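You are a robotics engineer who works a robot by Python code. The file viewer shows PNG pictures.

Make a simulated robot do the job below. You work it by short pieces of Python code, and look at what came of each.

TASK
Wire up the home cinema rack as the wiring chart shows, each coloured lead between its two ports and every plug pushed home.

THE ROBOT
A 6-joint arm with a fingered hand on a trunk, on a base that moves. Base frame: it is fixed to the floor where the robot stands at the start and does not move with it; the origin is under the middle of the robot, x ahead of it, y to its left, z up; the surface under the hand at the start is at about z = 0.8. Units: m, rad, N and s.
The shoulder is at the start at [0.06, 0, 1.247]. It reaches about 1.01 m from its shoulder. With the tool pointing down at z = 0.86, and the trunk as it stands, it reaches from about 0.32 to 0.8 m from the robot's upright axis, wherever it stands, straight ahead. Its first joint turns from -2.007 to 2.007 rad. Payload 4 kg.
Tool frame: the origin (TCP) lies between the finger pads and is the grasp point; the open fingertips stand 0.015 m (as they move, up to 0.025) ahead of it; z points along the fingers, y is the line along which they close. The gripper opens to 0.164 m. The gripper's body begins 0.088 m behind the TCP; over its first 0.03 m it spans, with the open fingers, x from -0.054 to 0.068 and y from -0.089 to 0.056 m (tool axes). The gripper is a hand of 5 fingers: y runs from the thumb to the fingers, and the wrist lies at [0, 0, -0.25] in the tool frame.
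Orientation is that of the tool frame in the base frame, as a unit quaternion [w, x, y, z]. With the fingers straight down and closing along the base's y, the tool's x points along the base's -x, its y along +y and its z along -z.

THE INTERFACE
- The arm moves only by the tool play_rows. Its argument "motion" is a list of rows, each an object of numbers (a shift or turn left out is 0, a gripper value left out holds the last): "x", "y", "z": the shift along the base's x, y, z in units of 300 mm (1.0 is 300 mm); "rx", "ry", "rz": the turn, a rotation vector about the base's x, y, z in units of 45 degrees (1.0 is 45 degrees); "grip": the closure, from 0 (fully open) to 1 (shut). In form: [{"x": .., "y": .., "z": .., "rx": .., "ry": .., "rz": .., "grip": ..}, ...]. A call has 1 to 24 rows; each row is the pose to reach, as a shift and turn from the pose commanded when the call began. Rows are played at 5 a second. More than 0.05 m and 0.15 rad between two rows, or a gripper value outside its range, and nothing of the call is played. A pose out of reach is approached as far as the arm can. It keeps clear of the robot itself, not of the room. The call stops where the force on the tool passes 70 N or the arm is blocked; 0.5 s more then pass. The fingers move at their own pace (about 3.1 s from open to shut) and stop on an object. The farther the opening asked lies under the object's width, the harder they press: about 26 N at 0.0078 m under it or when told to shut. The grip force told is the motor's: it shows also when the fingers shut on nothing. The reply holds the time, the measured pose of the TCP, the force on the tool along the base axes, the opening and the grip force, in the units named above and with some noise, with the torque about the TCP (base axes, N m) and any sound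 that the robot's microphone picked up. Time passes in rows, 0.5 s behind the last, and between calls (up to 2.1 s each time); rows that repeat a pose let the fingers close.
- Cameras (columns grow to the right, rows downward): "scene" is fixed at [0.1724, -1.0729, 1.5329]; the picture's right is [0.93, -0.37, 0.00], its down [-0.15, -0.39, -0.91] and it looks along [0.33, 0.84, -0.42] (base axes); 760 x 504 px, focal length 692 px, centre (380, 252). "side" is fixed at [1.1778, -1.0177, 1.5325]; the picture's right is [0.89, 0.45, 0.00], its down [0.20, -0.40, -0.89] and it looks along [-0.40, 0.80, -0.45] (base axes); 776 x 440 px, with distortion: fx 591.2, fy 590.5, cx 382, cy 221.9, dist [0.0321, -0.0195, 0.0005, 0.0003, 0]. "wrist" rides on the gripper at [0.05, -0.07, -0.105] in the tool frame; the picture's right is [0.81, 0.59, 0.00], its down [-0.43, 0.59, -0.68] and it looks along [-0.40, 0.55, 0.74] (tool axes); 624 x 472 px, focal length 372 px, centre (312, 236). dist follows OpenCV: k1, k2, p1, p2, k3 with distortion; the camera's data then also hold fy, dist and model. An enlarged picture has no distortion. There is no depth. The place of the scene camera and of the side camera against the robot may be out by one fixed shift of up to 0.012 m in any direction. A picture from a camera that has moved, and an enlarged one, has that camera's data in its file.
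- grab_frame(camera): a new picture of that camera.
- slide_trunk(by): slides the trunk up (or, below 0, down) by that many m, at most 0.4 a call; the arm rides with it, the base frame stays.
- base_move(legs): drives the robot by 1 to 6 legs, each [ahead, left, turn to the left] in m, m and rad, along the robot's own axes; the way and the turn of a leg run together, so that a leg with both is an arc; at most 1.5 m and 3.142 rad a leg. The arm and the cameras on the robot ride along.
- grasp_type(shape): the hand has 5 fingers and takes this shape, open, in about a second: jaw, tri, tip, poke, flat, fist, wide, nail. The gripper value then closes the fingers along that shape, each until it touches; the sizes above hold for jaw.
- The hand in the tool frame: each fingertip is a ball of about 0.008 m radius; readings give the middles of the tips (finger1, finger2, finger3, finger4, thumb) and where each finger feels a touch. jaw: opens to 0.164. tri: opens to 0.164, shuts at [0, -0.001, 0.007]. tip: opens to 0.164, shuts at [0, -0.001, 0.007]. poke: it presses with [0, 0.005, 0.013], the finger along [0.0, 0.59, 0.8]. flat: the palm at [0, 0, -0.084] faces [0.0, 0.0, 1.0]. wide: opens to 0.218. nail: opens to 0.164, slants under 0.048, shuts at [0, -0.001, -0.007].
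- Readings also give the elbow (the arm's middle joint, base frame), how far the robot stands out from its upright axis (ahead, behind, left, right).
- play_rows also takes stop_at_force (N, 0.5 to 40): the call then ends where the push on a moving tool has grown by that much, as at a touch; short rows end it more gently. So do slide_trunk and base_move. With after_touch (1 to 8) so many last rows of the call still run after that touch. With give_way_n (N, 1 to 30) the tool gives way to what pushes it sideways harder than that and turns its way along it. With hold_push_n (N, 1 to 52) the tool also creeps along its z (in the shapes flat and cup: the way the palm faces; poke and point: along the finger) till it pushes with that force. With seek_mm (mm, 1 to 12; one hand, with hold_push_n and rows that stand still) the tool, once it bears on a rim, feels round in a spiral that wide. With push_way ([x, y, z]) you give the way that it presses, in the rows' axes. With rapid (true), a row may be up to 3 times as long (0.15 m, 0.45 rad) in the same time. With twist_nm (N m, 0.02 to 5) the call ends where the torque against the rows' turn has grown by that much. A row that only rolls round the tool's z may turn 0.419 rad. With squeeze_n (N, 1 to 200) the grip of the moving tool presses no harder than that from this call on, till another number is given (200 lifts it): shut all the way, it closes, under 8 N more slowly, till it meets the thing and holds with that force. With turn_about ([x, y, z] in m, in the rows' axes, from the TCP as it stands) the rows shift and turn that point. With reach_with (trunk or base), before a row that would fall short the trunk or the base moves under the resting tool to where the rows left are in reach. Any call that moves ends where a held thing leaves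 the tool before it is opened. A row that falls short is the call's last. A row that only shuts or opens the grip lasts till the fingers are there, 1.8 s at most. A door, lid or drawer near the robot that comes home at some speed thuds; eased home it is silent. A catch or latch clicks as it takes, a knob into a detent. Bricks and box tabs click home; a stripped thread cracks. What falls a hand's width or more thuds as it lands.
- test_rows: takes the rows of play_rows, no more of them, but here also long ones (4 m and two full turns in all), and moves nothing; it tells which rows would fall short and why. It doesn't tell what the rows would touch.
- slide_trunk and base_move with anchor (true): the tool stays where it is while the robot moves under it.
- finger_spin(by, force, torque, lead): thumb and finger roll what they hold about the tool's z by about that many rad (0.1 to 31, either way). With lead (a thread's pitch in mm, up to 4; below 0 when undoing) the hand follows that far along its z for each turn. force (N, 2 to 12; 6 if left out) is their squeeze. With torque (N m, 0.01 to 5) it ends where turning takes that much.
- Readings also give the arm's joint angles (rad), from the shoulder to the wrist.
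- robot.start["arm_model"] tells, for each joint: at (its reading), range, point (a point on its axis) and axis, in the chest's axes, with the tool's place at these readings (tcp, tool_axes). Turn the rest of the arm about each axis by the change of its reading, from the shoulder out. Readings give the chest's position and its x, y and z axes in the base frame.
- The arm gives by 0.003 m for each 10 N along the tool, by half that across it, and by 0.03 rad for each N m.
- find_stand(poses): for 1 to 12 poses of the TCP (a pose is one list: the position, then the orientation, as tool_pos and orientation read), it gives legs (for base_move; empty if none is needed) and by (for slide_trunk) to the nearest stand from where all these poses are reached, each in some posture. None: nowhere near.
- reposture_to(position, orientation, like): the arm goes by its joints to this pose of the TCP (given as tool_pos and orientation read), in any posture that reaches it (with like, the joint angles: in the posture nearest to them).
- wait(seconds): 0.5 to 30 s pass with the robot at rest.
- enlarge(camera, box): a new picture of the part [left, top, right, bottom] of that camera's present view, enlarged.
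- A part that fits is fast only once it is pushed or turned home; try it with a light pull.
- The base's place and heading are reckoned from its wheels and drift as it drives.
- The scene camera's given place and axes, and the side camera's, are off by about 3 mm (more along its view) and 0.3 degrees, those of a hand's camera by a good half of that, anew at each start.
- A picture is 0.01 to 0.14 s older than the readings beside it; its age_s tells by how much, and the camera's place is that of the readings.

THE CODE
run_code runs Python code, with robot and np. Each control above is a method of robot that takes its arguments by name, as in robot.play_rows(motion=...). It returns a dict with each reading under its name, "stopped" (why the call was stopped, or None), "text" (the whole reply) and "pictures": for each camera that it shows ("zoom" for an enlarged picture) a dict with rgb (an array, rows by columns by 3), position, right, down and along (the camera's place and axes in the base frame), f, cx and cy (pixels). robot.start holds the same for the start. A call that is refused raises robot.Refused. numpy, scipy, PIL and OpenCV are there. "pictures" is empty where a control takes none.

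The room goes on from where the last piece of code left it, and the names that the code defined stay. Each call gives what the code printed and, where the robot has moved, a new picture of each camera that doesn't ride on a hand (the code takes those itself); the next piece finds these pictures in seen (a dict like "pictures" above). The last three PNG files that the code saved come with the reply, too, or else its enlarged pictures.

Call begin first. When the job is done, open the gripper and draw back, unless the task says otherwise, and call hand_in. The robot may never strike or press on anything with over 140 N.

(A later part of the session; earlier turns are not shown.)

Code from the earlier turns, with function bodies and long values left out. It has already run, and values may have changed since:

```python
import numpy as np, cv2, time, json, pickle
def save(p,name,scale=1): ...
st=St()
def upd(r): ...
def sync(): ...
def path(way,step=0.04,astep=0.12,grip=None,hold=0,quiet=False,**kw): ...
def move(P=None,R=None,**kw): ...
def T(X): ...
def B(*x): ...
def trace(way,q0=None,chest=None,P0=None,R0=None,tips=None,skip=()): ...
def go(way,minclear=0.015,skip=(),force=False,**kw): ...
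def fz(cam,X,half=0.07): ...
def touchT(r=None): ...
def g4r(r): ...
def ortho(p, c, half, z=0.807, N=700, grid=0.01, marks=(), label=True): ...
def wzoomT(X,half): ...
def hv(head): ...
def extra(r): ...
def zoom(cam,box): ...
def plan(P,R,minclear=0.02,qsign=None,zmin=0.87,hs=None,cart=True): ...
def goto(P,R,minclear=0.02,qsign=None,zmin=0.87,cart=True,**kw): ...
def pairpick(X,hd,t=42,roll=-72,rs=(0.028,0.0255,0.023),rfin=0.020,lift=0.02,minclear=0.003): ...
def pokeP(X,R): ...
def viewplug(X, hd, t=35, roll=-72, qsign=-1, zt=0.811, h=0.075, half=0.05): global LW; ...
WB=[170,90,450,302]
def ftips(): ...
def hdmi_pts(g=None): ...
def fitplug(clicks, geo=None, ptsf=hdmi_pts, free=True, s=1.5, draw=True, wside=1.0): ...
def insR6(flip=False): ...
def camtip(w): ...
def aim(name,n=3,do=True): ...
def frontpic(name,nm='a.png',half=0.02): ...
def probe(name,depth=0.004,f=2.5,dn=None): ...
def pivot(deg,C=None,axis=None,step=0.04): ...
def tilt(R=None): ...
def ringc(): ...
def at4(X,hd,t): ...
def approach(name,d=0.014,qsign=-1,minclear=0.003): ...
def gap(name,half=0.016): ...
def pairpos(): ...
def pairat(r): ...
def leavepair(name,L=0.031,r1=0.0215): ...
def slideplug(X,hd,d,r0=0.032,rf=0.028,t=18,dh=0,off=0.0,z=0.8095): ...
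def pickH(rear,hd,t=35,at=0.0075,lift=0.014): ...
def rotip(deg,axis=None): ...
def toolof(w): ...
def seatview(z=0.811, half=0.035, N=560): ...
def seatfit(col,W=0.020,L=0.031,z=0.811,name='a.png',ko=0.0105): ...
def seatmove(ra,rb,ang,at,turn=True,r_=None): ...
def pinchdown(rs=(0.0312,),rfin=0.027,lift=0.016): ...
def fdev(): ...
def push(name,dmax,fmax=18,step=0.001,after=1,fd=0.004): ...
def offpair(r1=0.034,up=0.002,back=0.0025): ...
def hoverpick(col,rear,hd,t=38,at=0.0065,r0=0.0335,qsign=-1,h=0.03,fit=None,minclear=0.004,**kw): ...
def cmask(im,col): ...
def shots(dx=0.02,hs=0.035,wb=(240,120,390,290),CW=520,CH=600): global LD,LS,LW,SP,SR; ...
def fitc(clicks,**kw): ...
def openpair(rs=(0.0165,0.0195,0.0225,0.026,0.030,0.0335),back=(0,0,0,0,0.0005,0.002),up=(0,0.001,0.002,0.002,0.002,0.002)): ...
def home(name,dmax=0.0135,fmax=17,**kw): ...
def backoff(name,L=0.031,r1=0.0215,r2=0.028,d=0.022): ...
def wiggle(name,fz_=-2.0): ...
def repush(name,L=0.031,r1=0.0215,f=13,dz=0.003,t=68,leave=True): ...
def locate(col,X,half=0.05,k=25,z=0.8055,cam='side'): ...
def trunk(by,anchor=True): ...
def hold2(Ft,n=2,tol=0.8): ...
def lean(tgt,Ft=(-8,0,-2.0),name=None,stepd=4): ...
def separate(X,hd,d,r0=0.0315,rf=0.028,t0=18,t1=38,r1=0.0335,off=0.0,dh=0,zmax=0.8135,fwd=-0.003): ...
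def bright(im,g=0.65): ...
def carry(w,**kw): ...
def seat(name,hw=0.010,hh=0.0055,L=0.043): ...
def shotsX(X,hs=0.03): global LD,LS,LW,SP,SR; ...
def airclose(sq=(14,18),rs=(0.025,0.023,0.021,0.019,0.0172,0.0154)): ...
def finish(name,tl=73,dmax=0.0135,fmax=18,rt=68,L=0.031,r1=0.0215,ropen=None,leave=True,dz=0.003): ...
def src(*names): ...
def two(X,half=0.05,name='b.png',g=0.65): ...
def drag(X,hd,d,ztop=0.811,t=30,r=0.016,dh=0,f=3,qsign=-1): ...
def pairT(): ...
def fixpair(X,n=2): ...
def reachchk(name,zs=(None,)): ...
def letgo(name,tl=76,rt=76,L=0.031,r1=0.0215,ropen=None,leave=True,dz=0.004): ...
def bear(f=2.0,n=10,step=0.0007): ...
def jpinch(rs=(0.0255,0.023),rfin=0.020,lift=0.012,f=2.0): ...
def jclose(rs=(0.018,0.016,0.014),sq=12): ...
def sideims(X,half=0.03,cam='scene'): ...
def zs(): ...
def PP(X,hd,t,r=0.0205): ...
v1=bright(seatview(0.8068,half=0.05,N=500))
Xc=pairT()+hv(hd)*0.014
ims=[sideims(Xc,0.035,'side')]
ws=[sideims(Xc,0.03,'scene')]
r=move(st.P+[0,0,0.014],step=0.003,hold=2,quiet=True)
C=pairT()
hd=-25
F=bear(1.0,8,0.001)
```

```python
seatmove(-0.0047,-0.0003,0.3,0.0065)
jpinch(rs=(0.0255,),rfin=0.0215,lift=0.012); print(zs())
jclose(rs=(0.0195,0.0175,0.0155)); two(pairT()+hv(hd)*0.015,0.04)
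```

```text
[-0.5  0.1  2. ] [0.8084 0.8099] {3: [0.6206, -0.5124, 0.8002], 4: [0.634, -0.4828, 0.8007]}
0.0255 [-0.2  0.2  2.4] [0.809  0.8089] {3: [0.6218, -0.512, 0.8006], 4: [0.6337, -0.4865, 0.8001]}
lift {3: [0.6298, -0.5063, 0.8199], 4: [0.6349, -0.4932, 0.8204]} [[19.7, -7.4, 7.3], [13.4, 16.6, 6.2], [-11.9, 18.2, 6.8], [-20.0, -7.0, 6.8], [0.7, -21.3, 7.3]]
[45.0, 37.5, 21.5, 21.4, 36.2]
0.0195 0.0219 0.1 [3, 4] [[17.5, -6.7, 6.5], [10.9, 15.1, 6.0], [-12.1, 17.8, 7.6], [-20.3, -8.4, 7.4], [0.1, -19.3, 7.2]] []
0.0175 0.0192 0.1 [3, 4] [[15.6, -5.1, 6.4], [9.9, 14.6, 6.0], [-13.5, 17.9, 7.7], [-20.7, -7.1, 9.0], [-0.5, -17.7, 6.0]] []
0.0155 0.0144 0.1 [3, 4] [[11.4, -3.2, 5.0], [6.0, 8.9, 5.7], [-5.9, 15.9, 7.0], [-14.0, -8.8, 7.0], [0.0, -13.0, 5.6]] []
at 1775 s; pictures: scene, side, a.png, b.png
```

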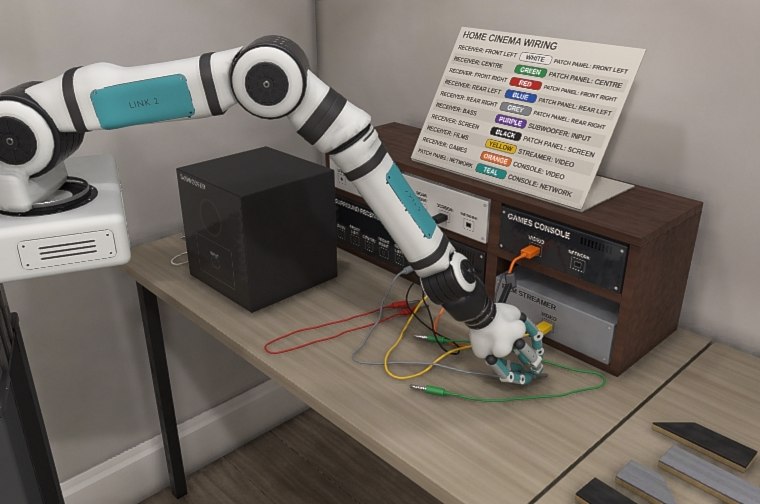

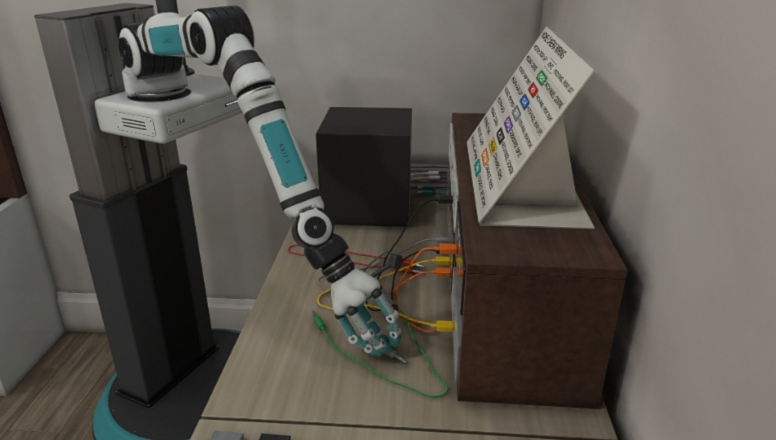

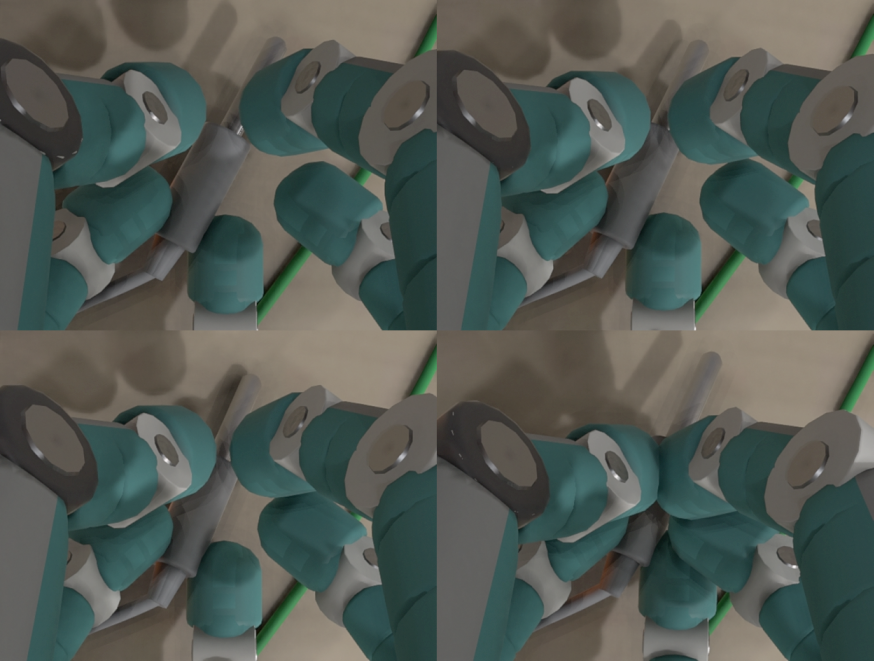

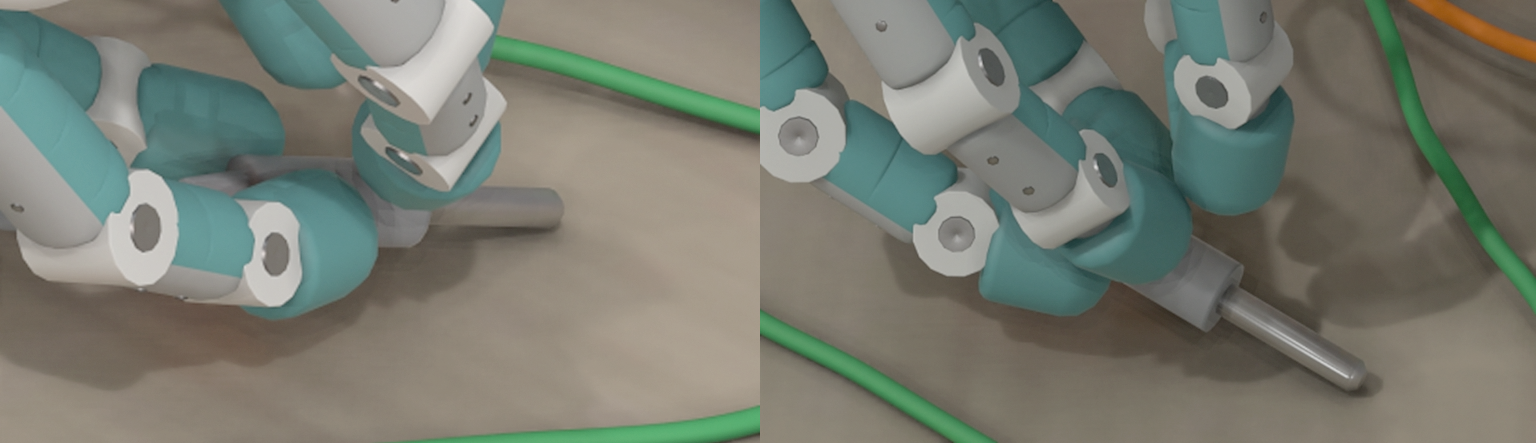

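```python
r=move(st.P+[0,0,0.012],step=0.004,hold=2,quiet=True); print(touchT(),zs())
Xc=pairT()+hv(hd)*0.018; ims=[sideims(Xc,0.035,'side')]; ws=[sideims(Xc,0.03,'scene')]
r=upd(robot.play_rows(motion=[{'grip':g4r(0.0135)}]*4,squeeze_n=12)); print(r['opening'],r['grip_force'],touchT(),ftips(),zs(),extra(r)); ims.append(sideims(Xc,0.035,'side')); ws.append(sideims(Xc,0.03,'scene'))
r=upd(robot.wait(seconds=5)); print(r['opening'],r['grip_force'],touchT(),ftips(),zs()); ims.append(sideims(Xc,0.035,'side')); ws.append(sideims(Xc,0.03,'scene'))
save(bright(np.vstack([np.hstack(ims),np.hstack(ws)])),'a.png'); save(bright(zoom('wrist',WB)['rgb']),'b.png')
```

```text
{3: [0.6335, -0.5094, 0.8334], 4: [0.6392, -0.4981, 0.8328]} [52.3, 46.1, 35.3, 34.3, 45.2]
0.0106 0.0 {3: [0.6334, -0.51, 0.8338], 4: [0.6403, -0.499, 0.8331]} [[13.2, -4.3, 6.2], [8.2, 11.1, 5.5], [-7.3, 15.4, 7.8], [-14.5, -7.7, 8.3], [0.2, -12.7, 8.0]] [52.1, 46.8, 34.9, 34.5, 44.5] []
0.0107 0.1 {3: [0.6361, -0.5105, 0.8312], 4: [0.6407, -0.5001, 0.8302]} [[13.2, -4.3, 6.2], [8.2, 11.1, 5.5], [-8.2, 13.9, 7.3], [-14.3, -7.5, 6.6], [0.2, -12.7, 8.0]] [52.1, 46.8, 35.0, 35.9, 44.5]
at 1783 s; pictures: scene, side, a.png, b.png
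```

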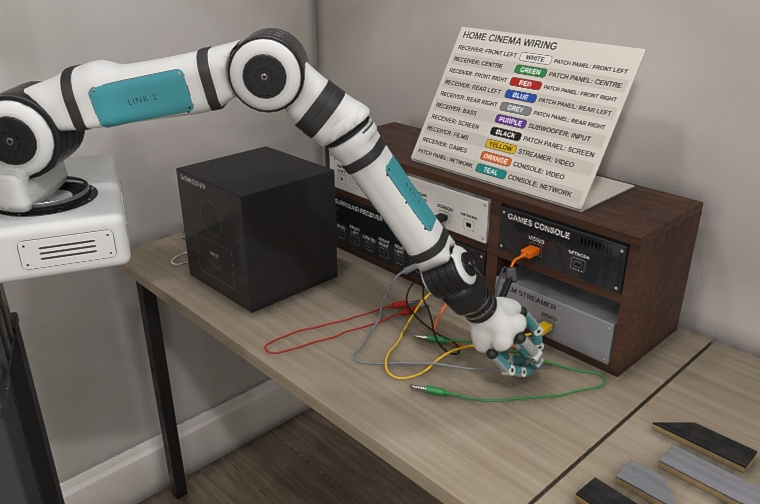

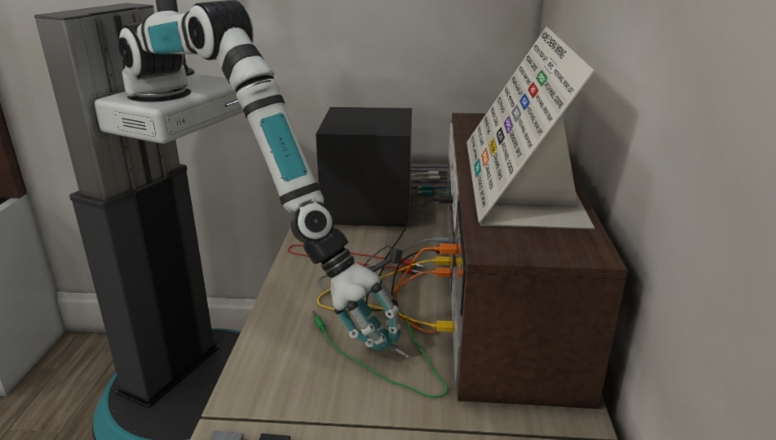

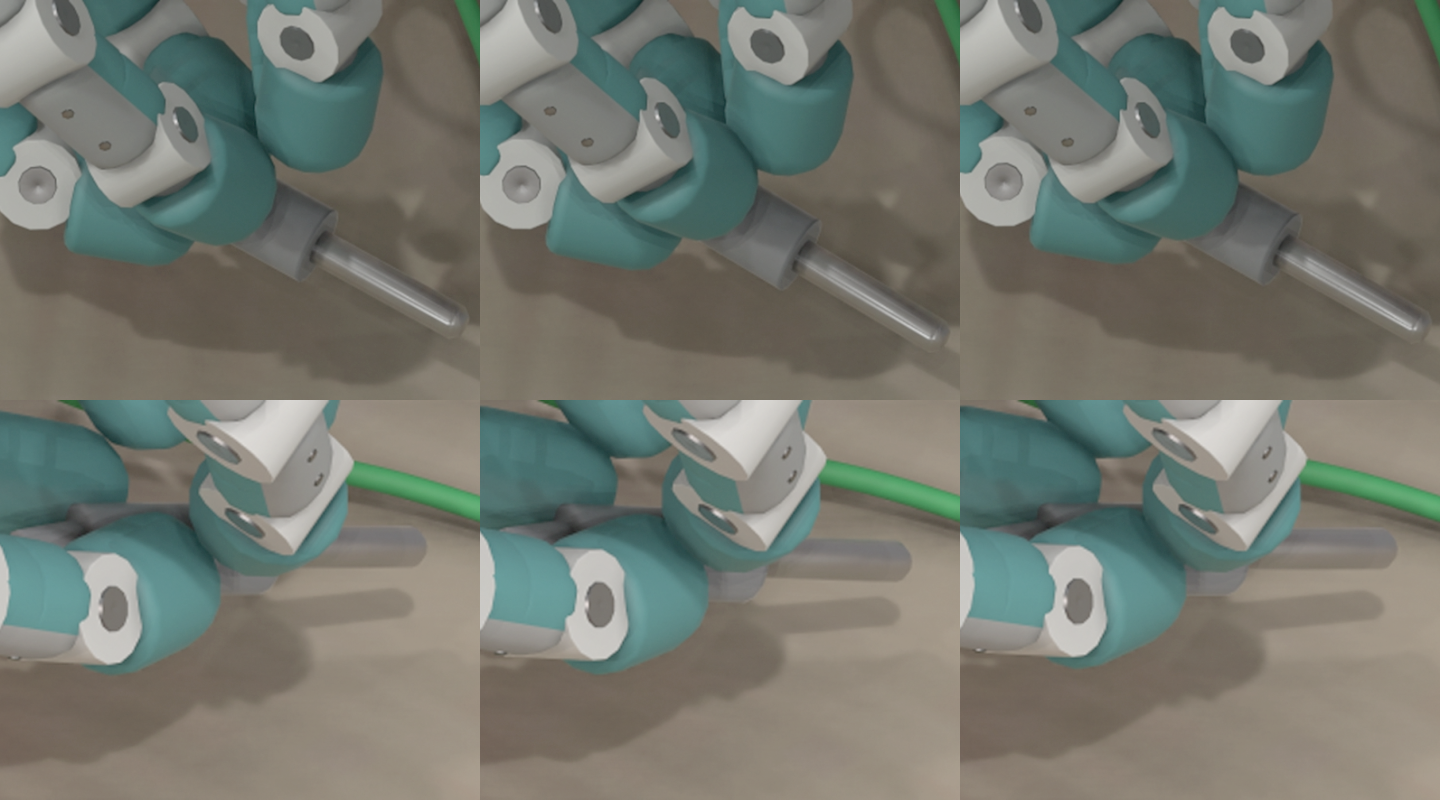

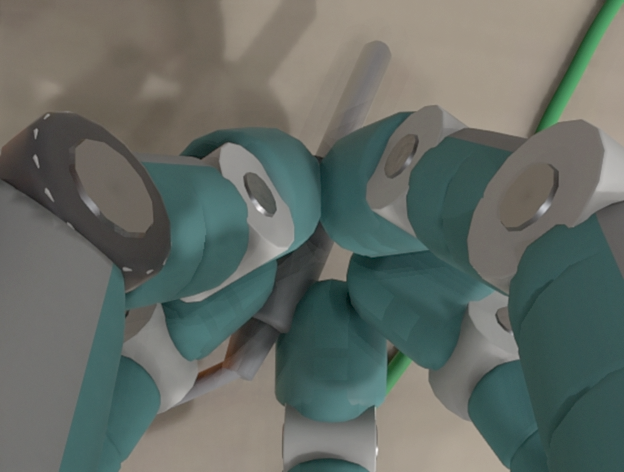

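```python
C=pairT(); C[2]=0.813
path([PP(C,hd,32,0.0135)],step=0.006,astep=0.06,hold=0,quiet=True); print(touchT())
sync(); C=pairT(); C[2]=0.815
path([PP(C,hd,39,0.028)],step=0.006,grip=g4r(0.028),hold=3,quiet=True,squeeze_n=200)
save(bright(seatview(0.8068)),'a.png'); two(pairT(),0.05)
S=fz('side',B(0.36,-0.30,0.8),0.09); save(bright(ortho(S,(0.37,-0.29),0.10,z=0.800,N=700,grid=0.02),0.8),'c.png')
```

```text
OFF [-0.0026  0.001   0.0189] 0.10218015813646329
{3: [0.6347, -0.5097, 0.8256], 4: [0.6412, -0.4985, 0.8261]}
at 1786 s; pictures: scene, side, a.png, b.png, c.png
```

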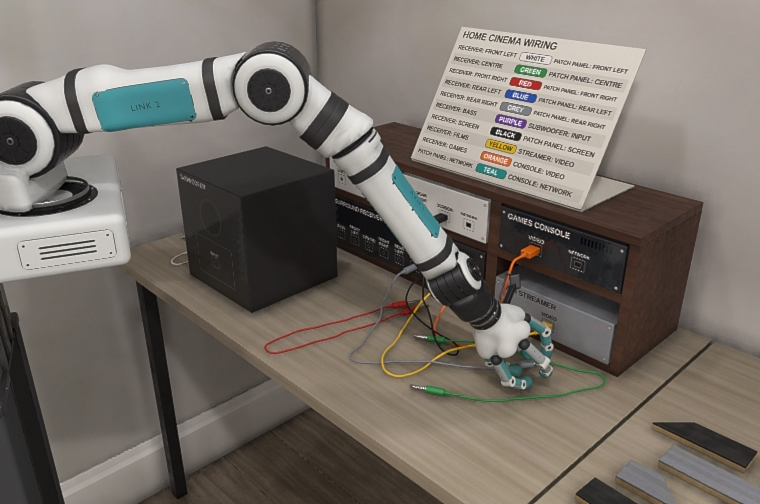

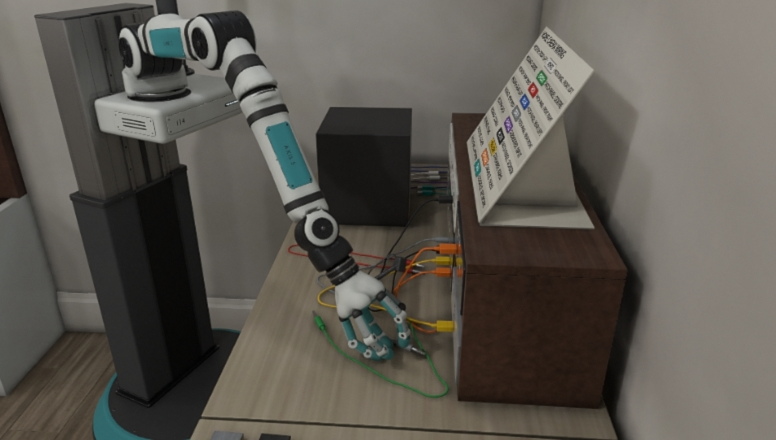

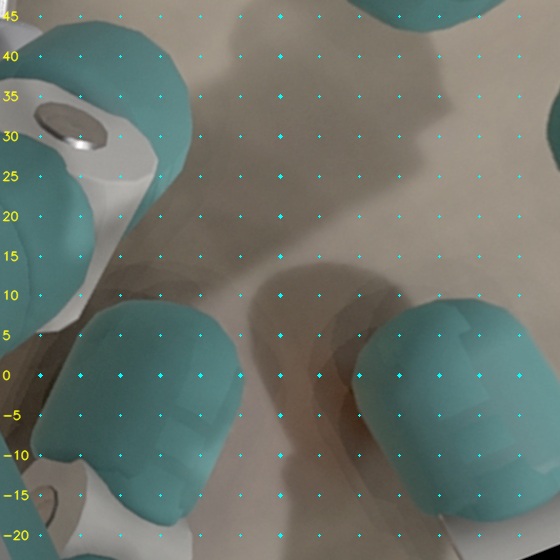

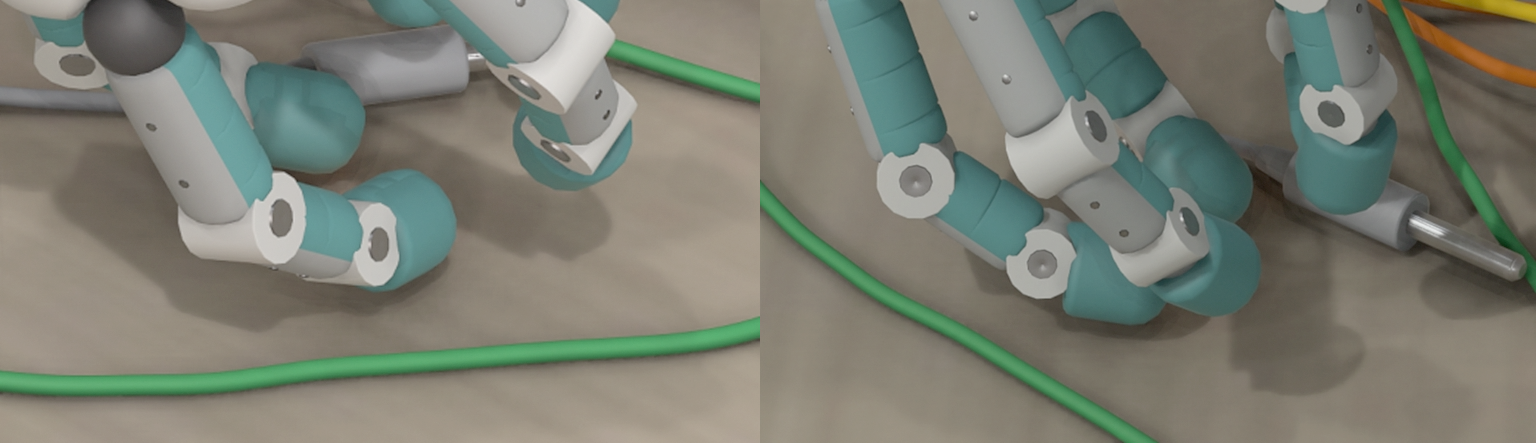

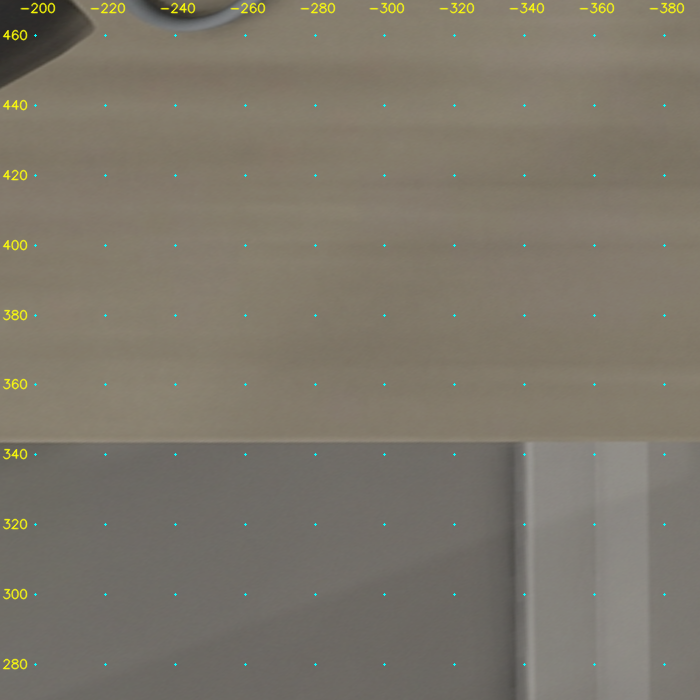

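```python
move(st.P+[0,0,0.035],step=0.008,quiet=True)
move(st.P+B(0.005,0.03,0),step=0.008,hold=2,quiet=True)
LW=wzoomT((0.67,-0.49,0.807),0.06)
save(bright(ortho(LW,(0.675,-0.49),0.06,z=0.8068)),'a.png'); two((0.67,-0.49,0.81),0.06)
```

```text
at 1788 s; pictures: scene, side, a.png, b.png
```

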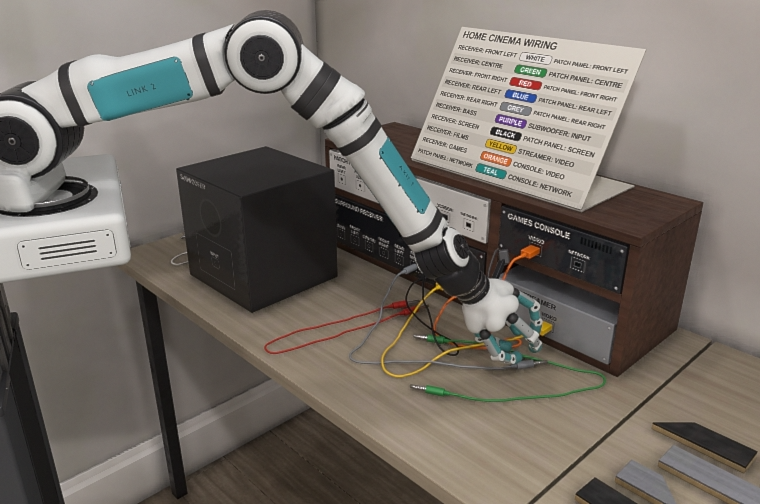

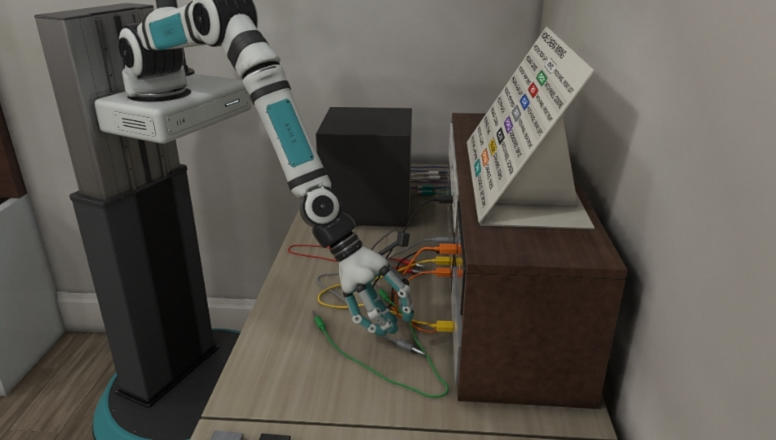

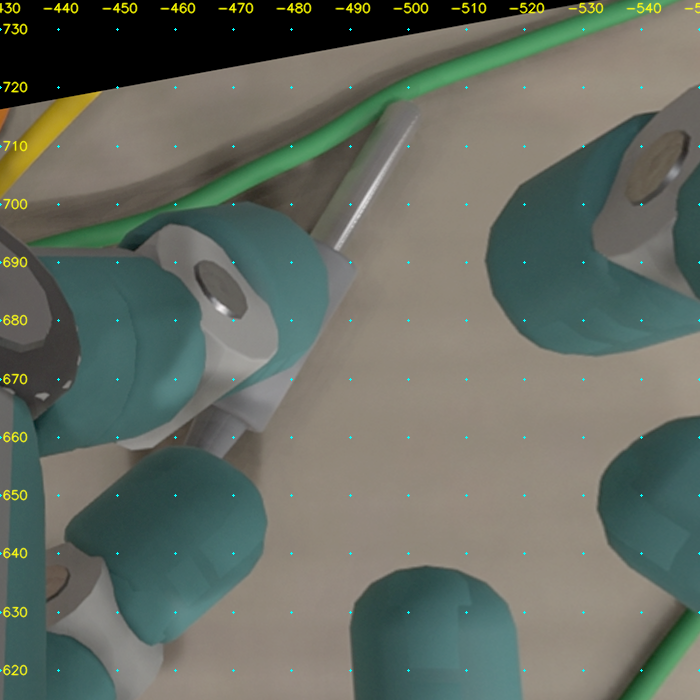

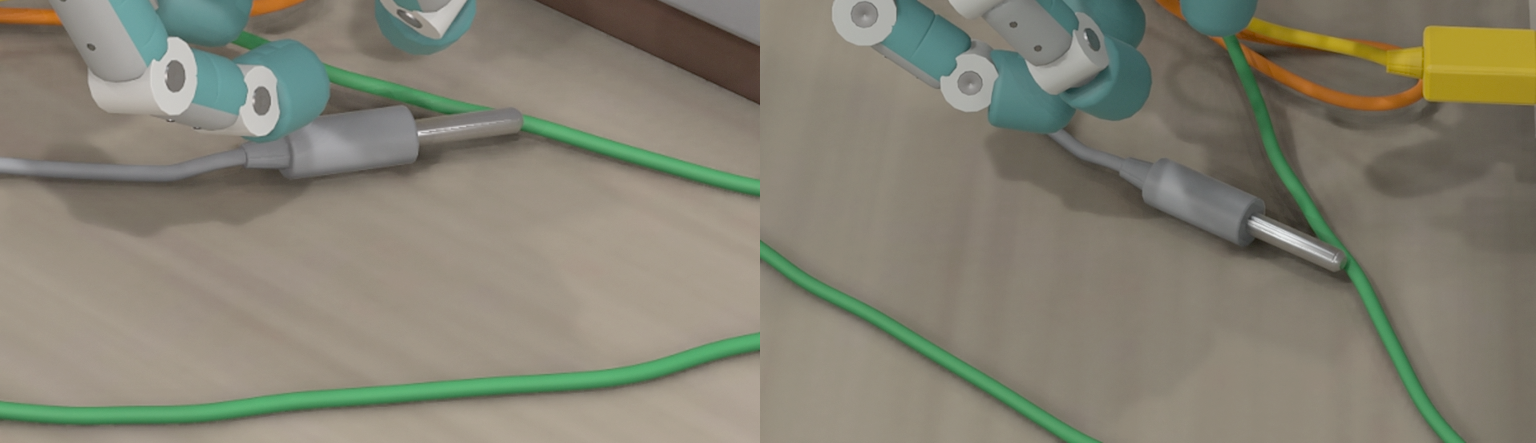

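```python
hd=-31; X=np.array([0.6645,-0.469,0.808])+hv(hd)*0.006
w=[PP(X+[0,0,0.035]-hv(hd)*0.02,hd,39,0.028),PP(X+[0,0,0.012]-hv(hd)*0.012,hd,39,0.028),PP(X+[0,0,0.010],hd,39,0.028)]
print(trace(w,skip=('table',)))
go(w,step=0.008,astep=0.06,hold=2,minclear=0.002,skip=('table',)); print(touchT(),st.r['mean force'])
save(bright(seatview(0.8068)),'a.png')
```

```text
{'q': array([ 0.27,  1.28,  0.  ,  1.25, -0.85, -0.09,  2.65]), 'margin': 0.34, 'maxstep': 0.31, 'err': 0.0, 'clear': {'rack': (0.041, 'cam'), 'pl_sVID': (0.013, 'knuckle'), 'pl_cVID': (0.003, 'cam')}}
{} [-0.12, -0.15, 0.37]
at 1791 s; pictures: scene, side, a.png
```

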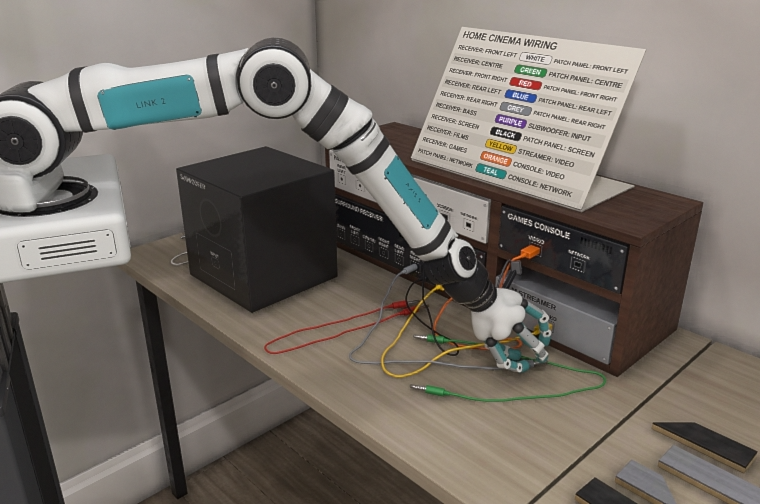

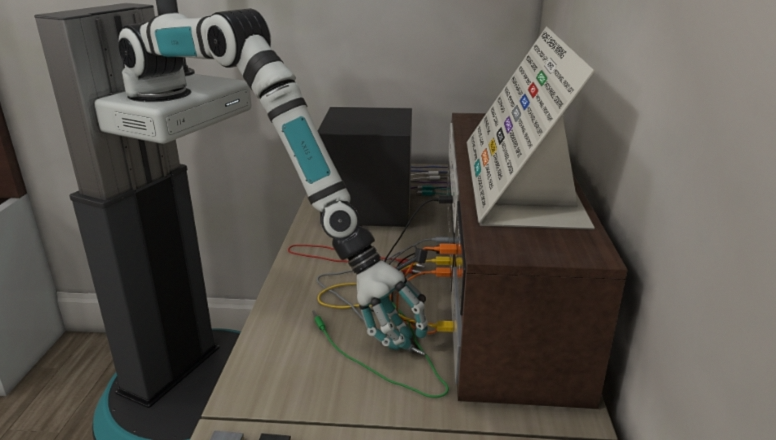

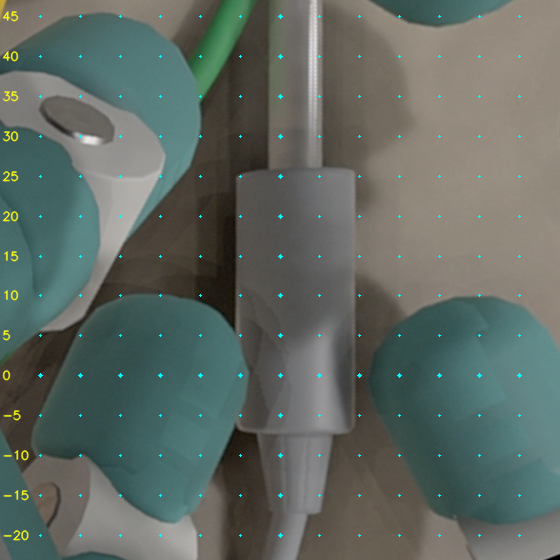

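```python
seatmove(-0.007,-0.0018,0,0.0065)
w=[PP((0.61,-0.445,0.828),-25,41,0.021),PP((0.52,-0.45,0.84),-15,42,0.021),PP((0.42,-0.43,0.835),-5,42,0.021),PP((0.33,-0.38,0.828),0,42,0.021),PP((0.29,-0.34,0.825),0,42,0.021),PP((0.3315,-0.33,0.820),0,40,0.021)]
tr=trace(w,skip=('table',)); print(tr)
if tr['margin']>0.03:
    jpinch(rs=(0.0255,),rfin=0.0212,lift=0.008)
    carry(w,step=0.015,astep=0.08,hold=2,minclear=0.002,skip=('table',)); print(touchT(),zs())
save(bright(zoom('wrist',[150,70,470,312])['rgb']),'a.png'); two(pairT(),0.08)
```

```text
{'q': array([ 0.8 ,  0.99,  0.  ,  2.22, -1.11, -0.73,  1.79]), 'margin': 0.34, 'maxstep': 0.23, 'err': 0.0, 'clear': {'pl_sVID': (0.031, 'tip'), 'pl_cVID': (0.021, 'cam')}}
[-0.3 -0.1  2.1] [0.8081 0.8072] {3: [0.658, -0.4842, 0.7994], 4: [0.6744, -0.4563, 0.798]}
0.0255 [-0.4  0.1  2.7] [0.8082 0.8083] {3: [0.6608, -0.4837, 0.7999], 4: [0.675, -0.4594, 0.7994]}
lift {3: [0.6709, -0.4799, 0.815], 4: [0.6772, -0.4684, 0.8153]} [[20.0, -6.4, 6.0], [11.8, 17.6, 6.2], [-11.9, 18.3, 7.0], [-19.7, -7.0, 7.3], [-0.2, -20.8, 6.7]]
{3: [0.3307, -0.3363, 0.8196], 4: [0.3308, -0.3233, 0.8206]} [45.5, 35.5, 20.6, 19.6, 35.5]
at 1813 s; pictures: scene, side, a.png, b.png
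```

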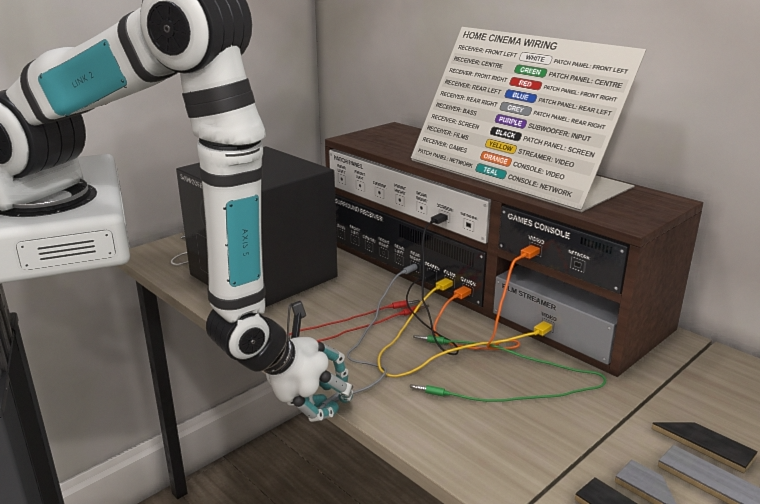

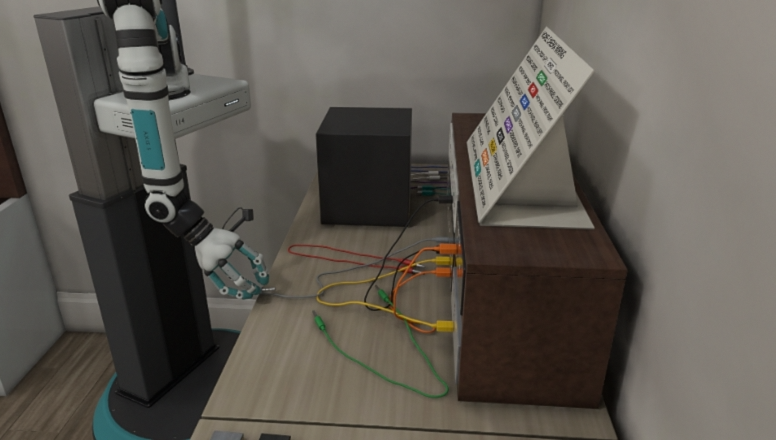

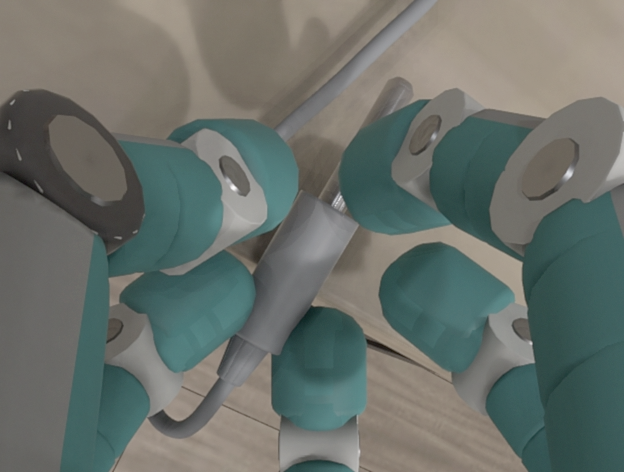

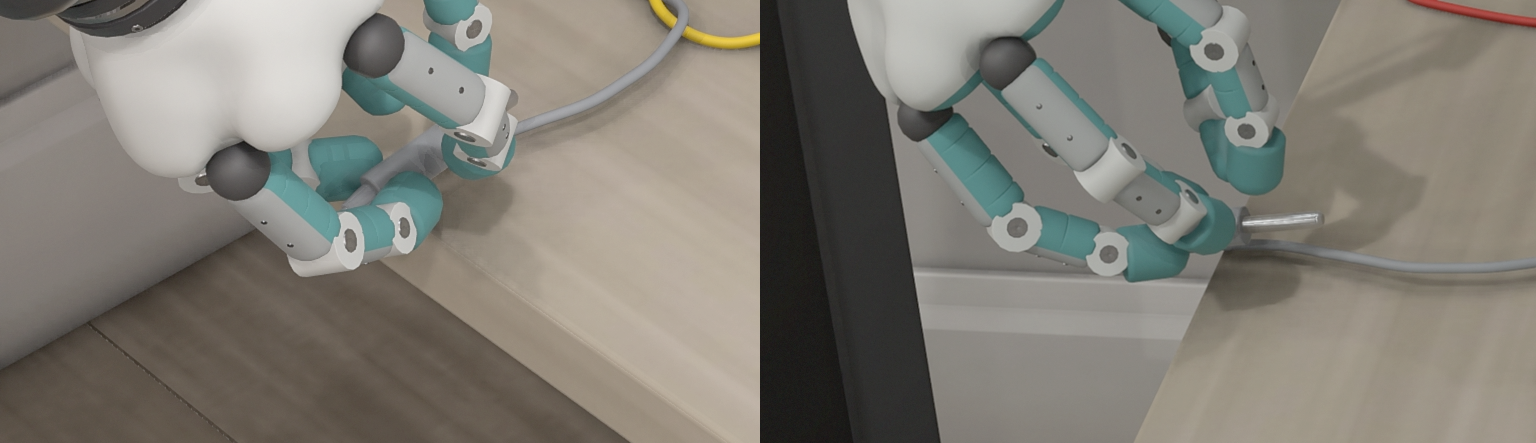

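```python
carry([PP((0.325,-0.29,0.826),0,38,0.021),PP((0.325,-0.245,0.824),0,36,0.021),PP((0.3315,-0.245,0.816),0,34,0.021)],step=0.012,astep=0.08,hold=2,minclear=0.002,skip=('table',)); print(touchT(),zs())
save(bright(zoom('wrist',[150,70,470,312])['rgb']),'a.png'); two(pairT(),0.06)
```

```text
{3: [0.3329, -0.25, 0.8147], 4: [0.333, -0.2362, 0.8158]} [38.4, 29.7, 15.8, 16.7, 29.5]
at 1817 s; pictures: scene, side, a.png, b.png
```

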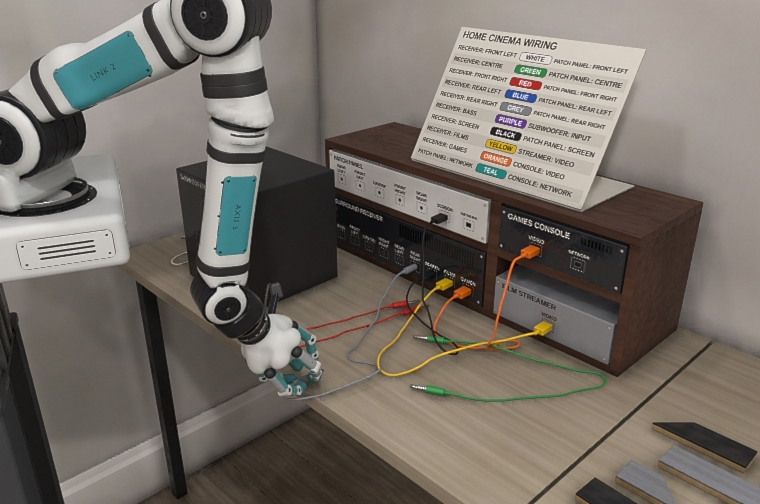

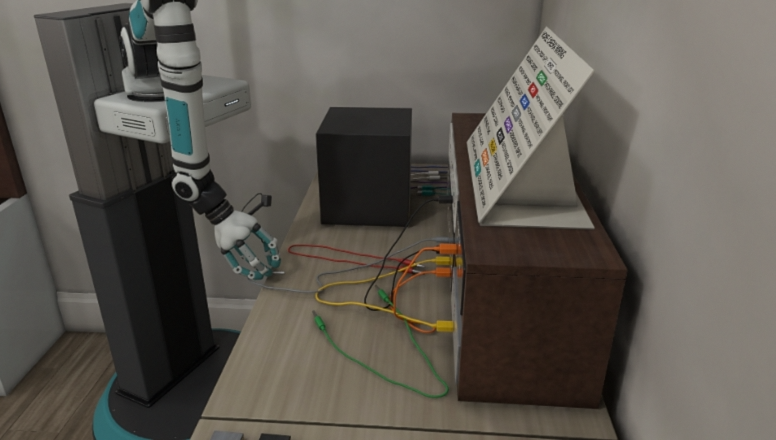

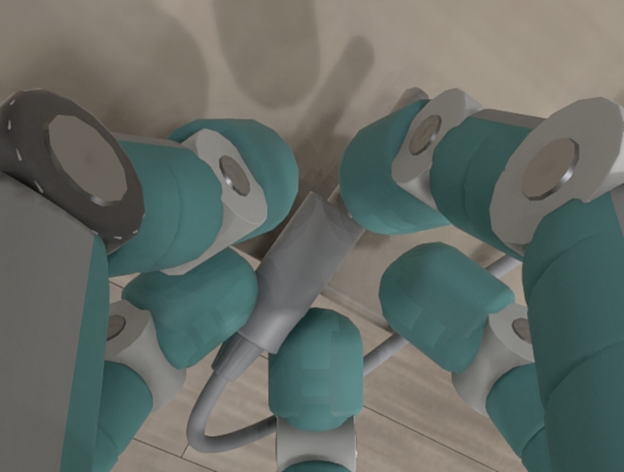

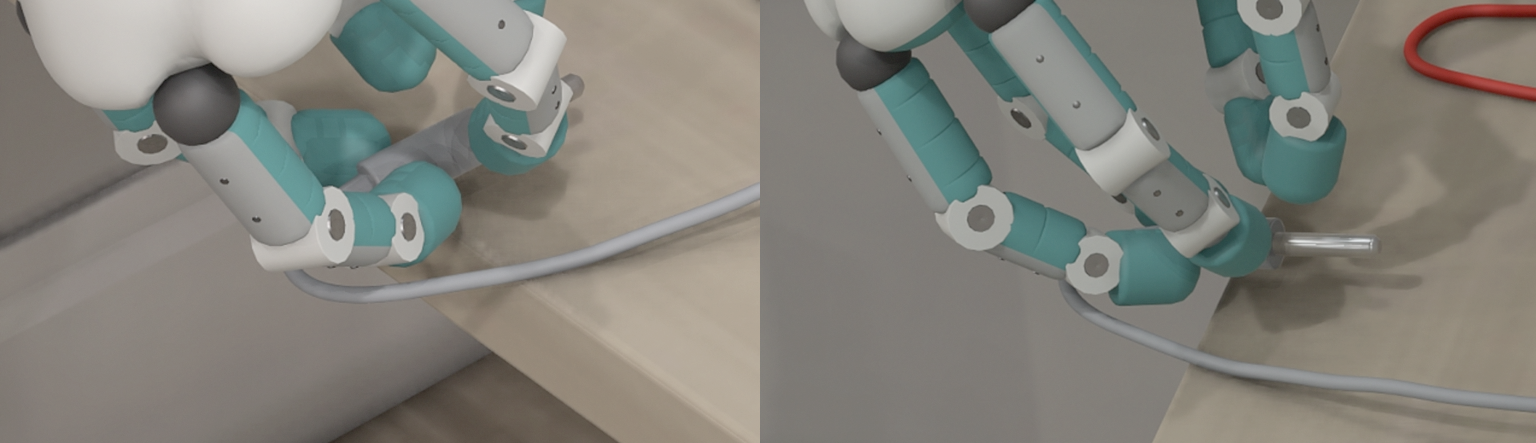

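```python
EL=-0.245; EN=0.3305
def edgestep(r,depth,t,g=True,hold=2):
    P,R=PP((EN,EL,0.8068-depth),0,t,r)
    r_=path([(P,R)],step=0.003,astep=0.06,hold=hold,quiet=True,**({'grip':g4r(r)} if g else {}))
    if r_['stopped']: print('stopped',r_['stopped']); r_=path([(P,R)],step=0.003,astep=0.06,hold=hold,quiet=True,**({'grip':g4r(r)} if g else {}))
    print(r,depth,t,T(r_['force']).round(1),zs(),touchT()); return r_
Xc=np.array([EN+0.014,EL,0.81]); ims=[];ws=[]
def rec(): ims.append(sideims(Xc,0.04,'side')); ws.append(cv2.resize(zoom('wrist',WB)['rgb'],(480,363),interpolation=cv2.INTER_AREA))
def show(): save(bright(np.vstack([np.hstack(ims[-3:]),np.hstack(ws[-3:])])),'a.png')
edgestep(0.021,-0.001,33,g=False); rec()
edgestep(0.0232,0.0035,33); rec()
edgestep(0.0232,0.0085,33,g=False); rec(); show()
```

```text
0.021 -0.001 33 [-0.2  0.5 -0.6] [29.6, 21.2, 7.9, 8.3, 20.9] {3: [0.3323, -0.2508, 0.8072], 4: [0.3319, -0.2371, 0.8073]}
0.0232 0.0035 33 [-1.8 -0.5  3.3] [28.9, 19.6, 7.3, 5.2, 18.5] {1: [0.3683, -0.2439, 0.8204], 3: [0.3309, -0.2501, 0.8054], 4: [0.3303, -0.2373, 0.8054]}
0.0232 0.0085 33 [ 1.1 -0.2 -0.1] [22.4, 13.1, -1.4, -2.2, 12.0] {3: [0.328, -0.25, 0.8025]}
at 1821 s; pictures: scene, side, a.png
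```

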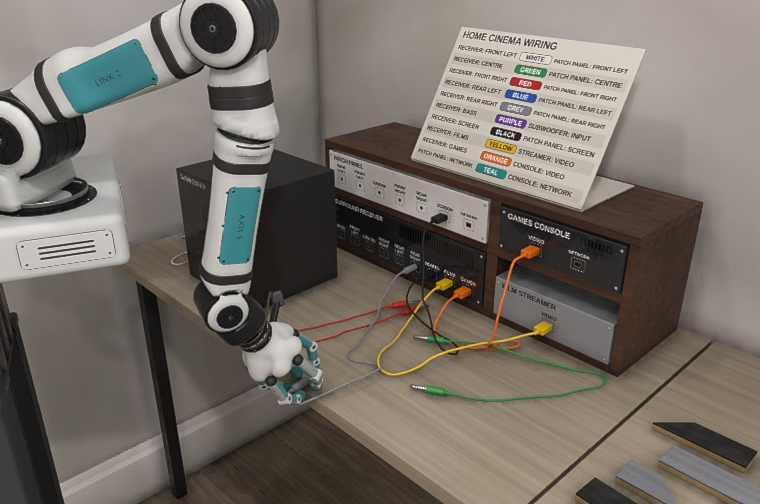

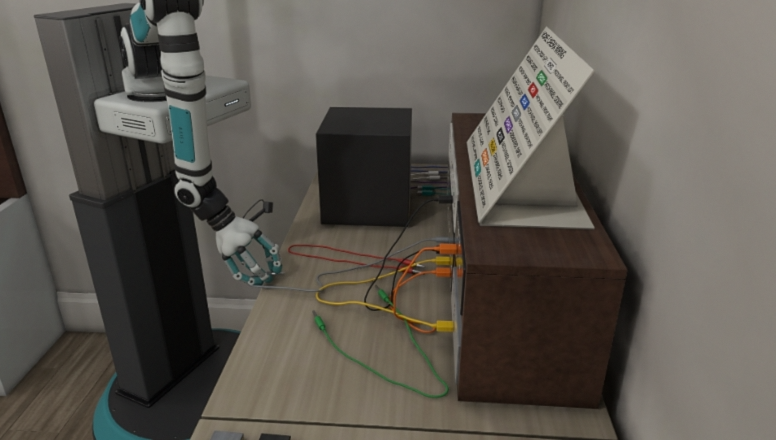

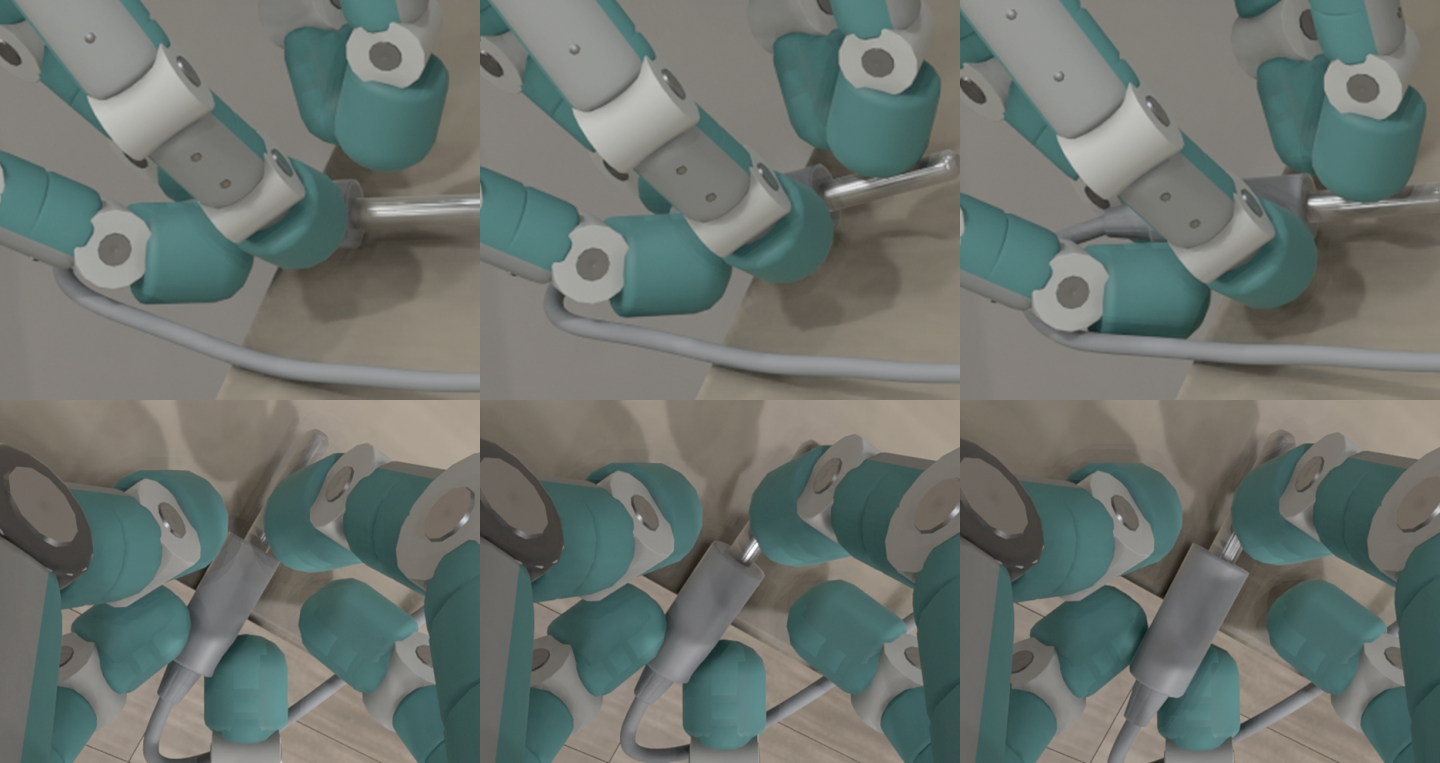

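```python
edgestep(0.020,0.0095,35); rec()
edgestep(0.020,0.004,42,g=False); rec()
edgestep(0.0178,0.001,47); rec(); show()
```

```text
0.02 0.0095 35 [-1.9  0.9  4.1] [20.2, 14.9, 3.6, 3.4, 14.3] {1: [0.3544, -0.2436, 0.8143], 2: [0.3432, -0.2481, 0.8124], 3: [0.3348, -0.2506, 0.8062], 4: [0.3345, -0.2372, 0.8055], 5: [0.3461, -0.2347, 0.81]}
stopped stopped in row 5: the held thing left the tool; the commanded pose is now the measured one
0.02 0.004 42 [-0.2 -0.9 -0.3] [27.8, 18.3, 3.6, 4.6, 19.5] {1: [0.357, -0.2407, 0.8223], 3: [0.3303, -0.2499, 0.8076], 4: [0.332, -0.2372, 0.8085]}
0.0178 0.001 47 [-0.1 -0.6  0.8] [27.4, 19.5, 8.8, 7.9, 19.7] {1: [0.3497, -0.2448, 0.8227], 2: [0.3409, -0.2512, 0.8184], 3: [0.3334, -0.2519, 0.8118], 4: [0.3325, -0.2397, 0.8116], 5: [0.3439, -0.2361, 0.8177]}
at 1827 s; pictures: scene, side, a.png
```

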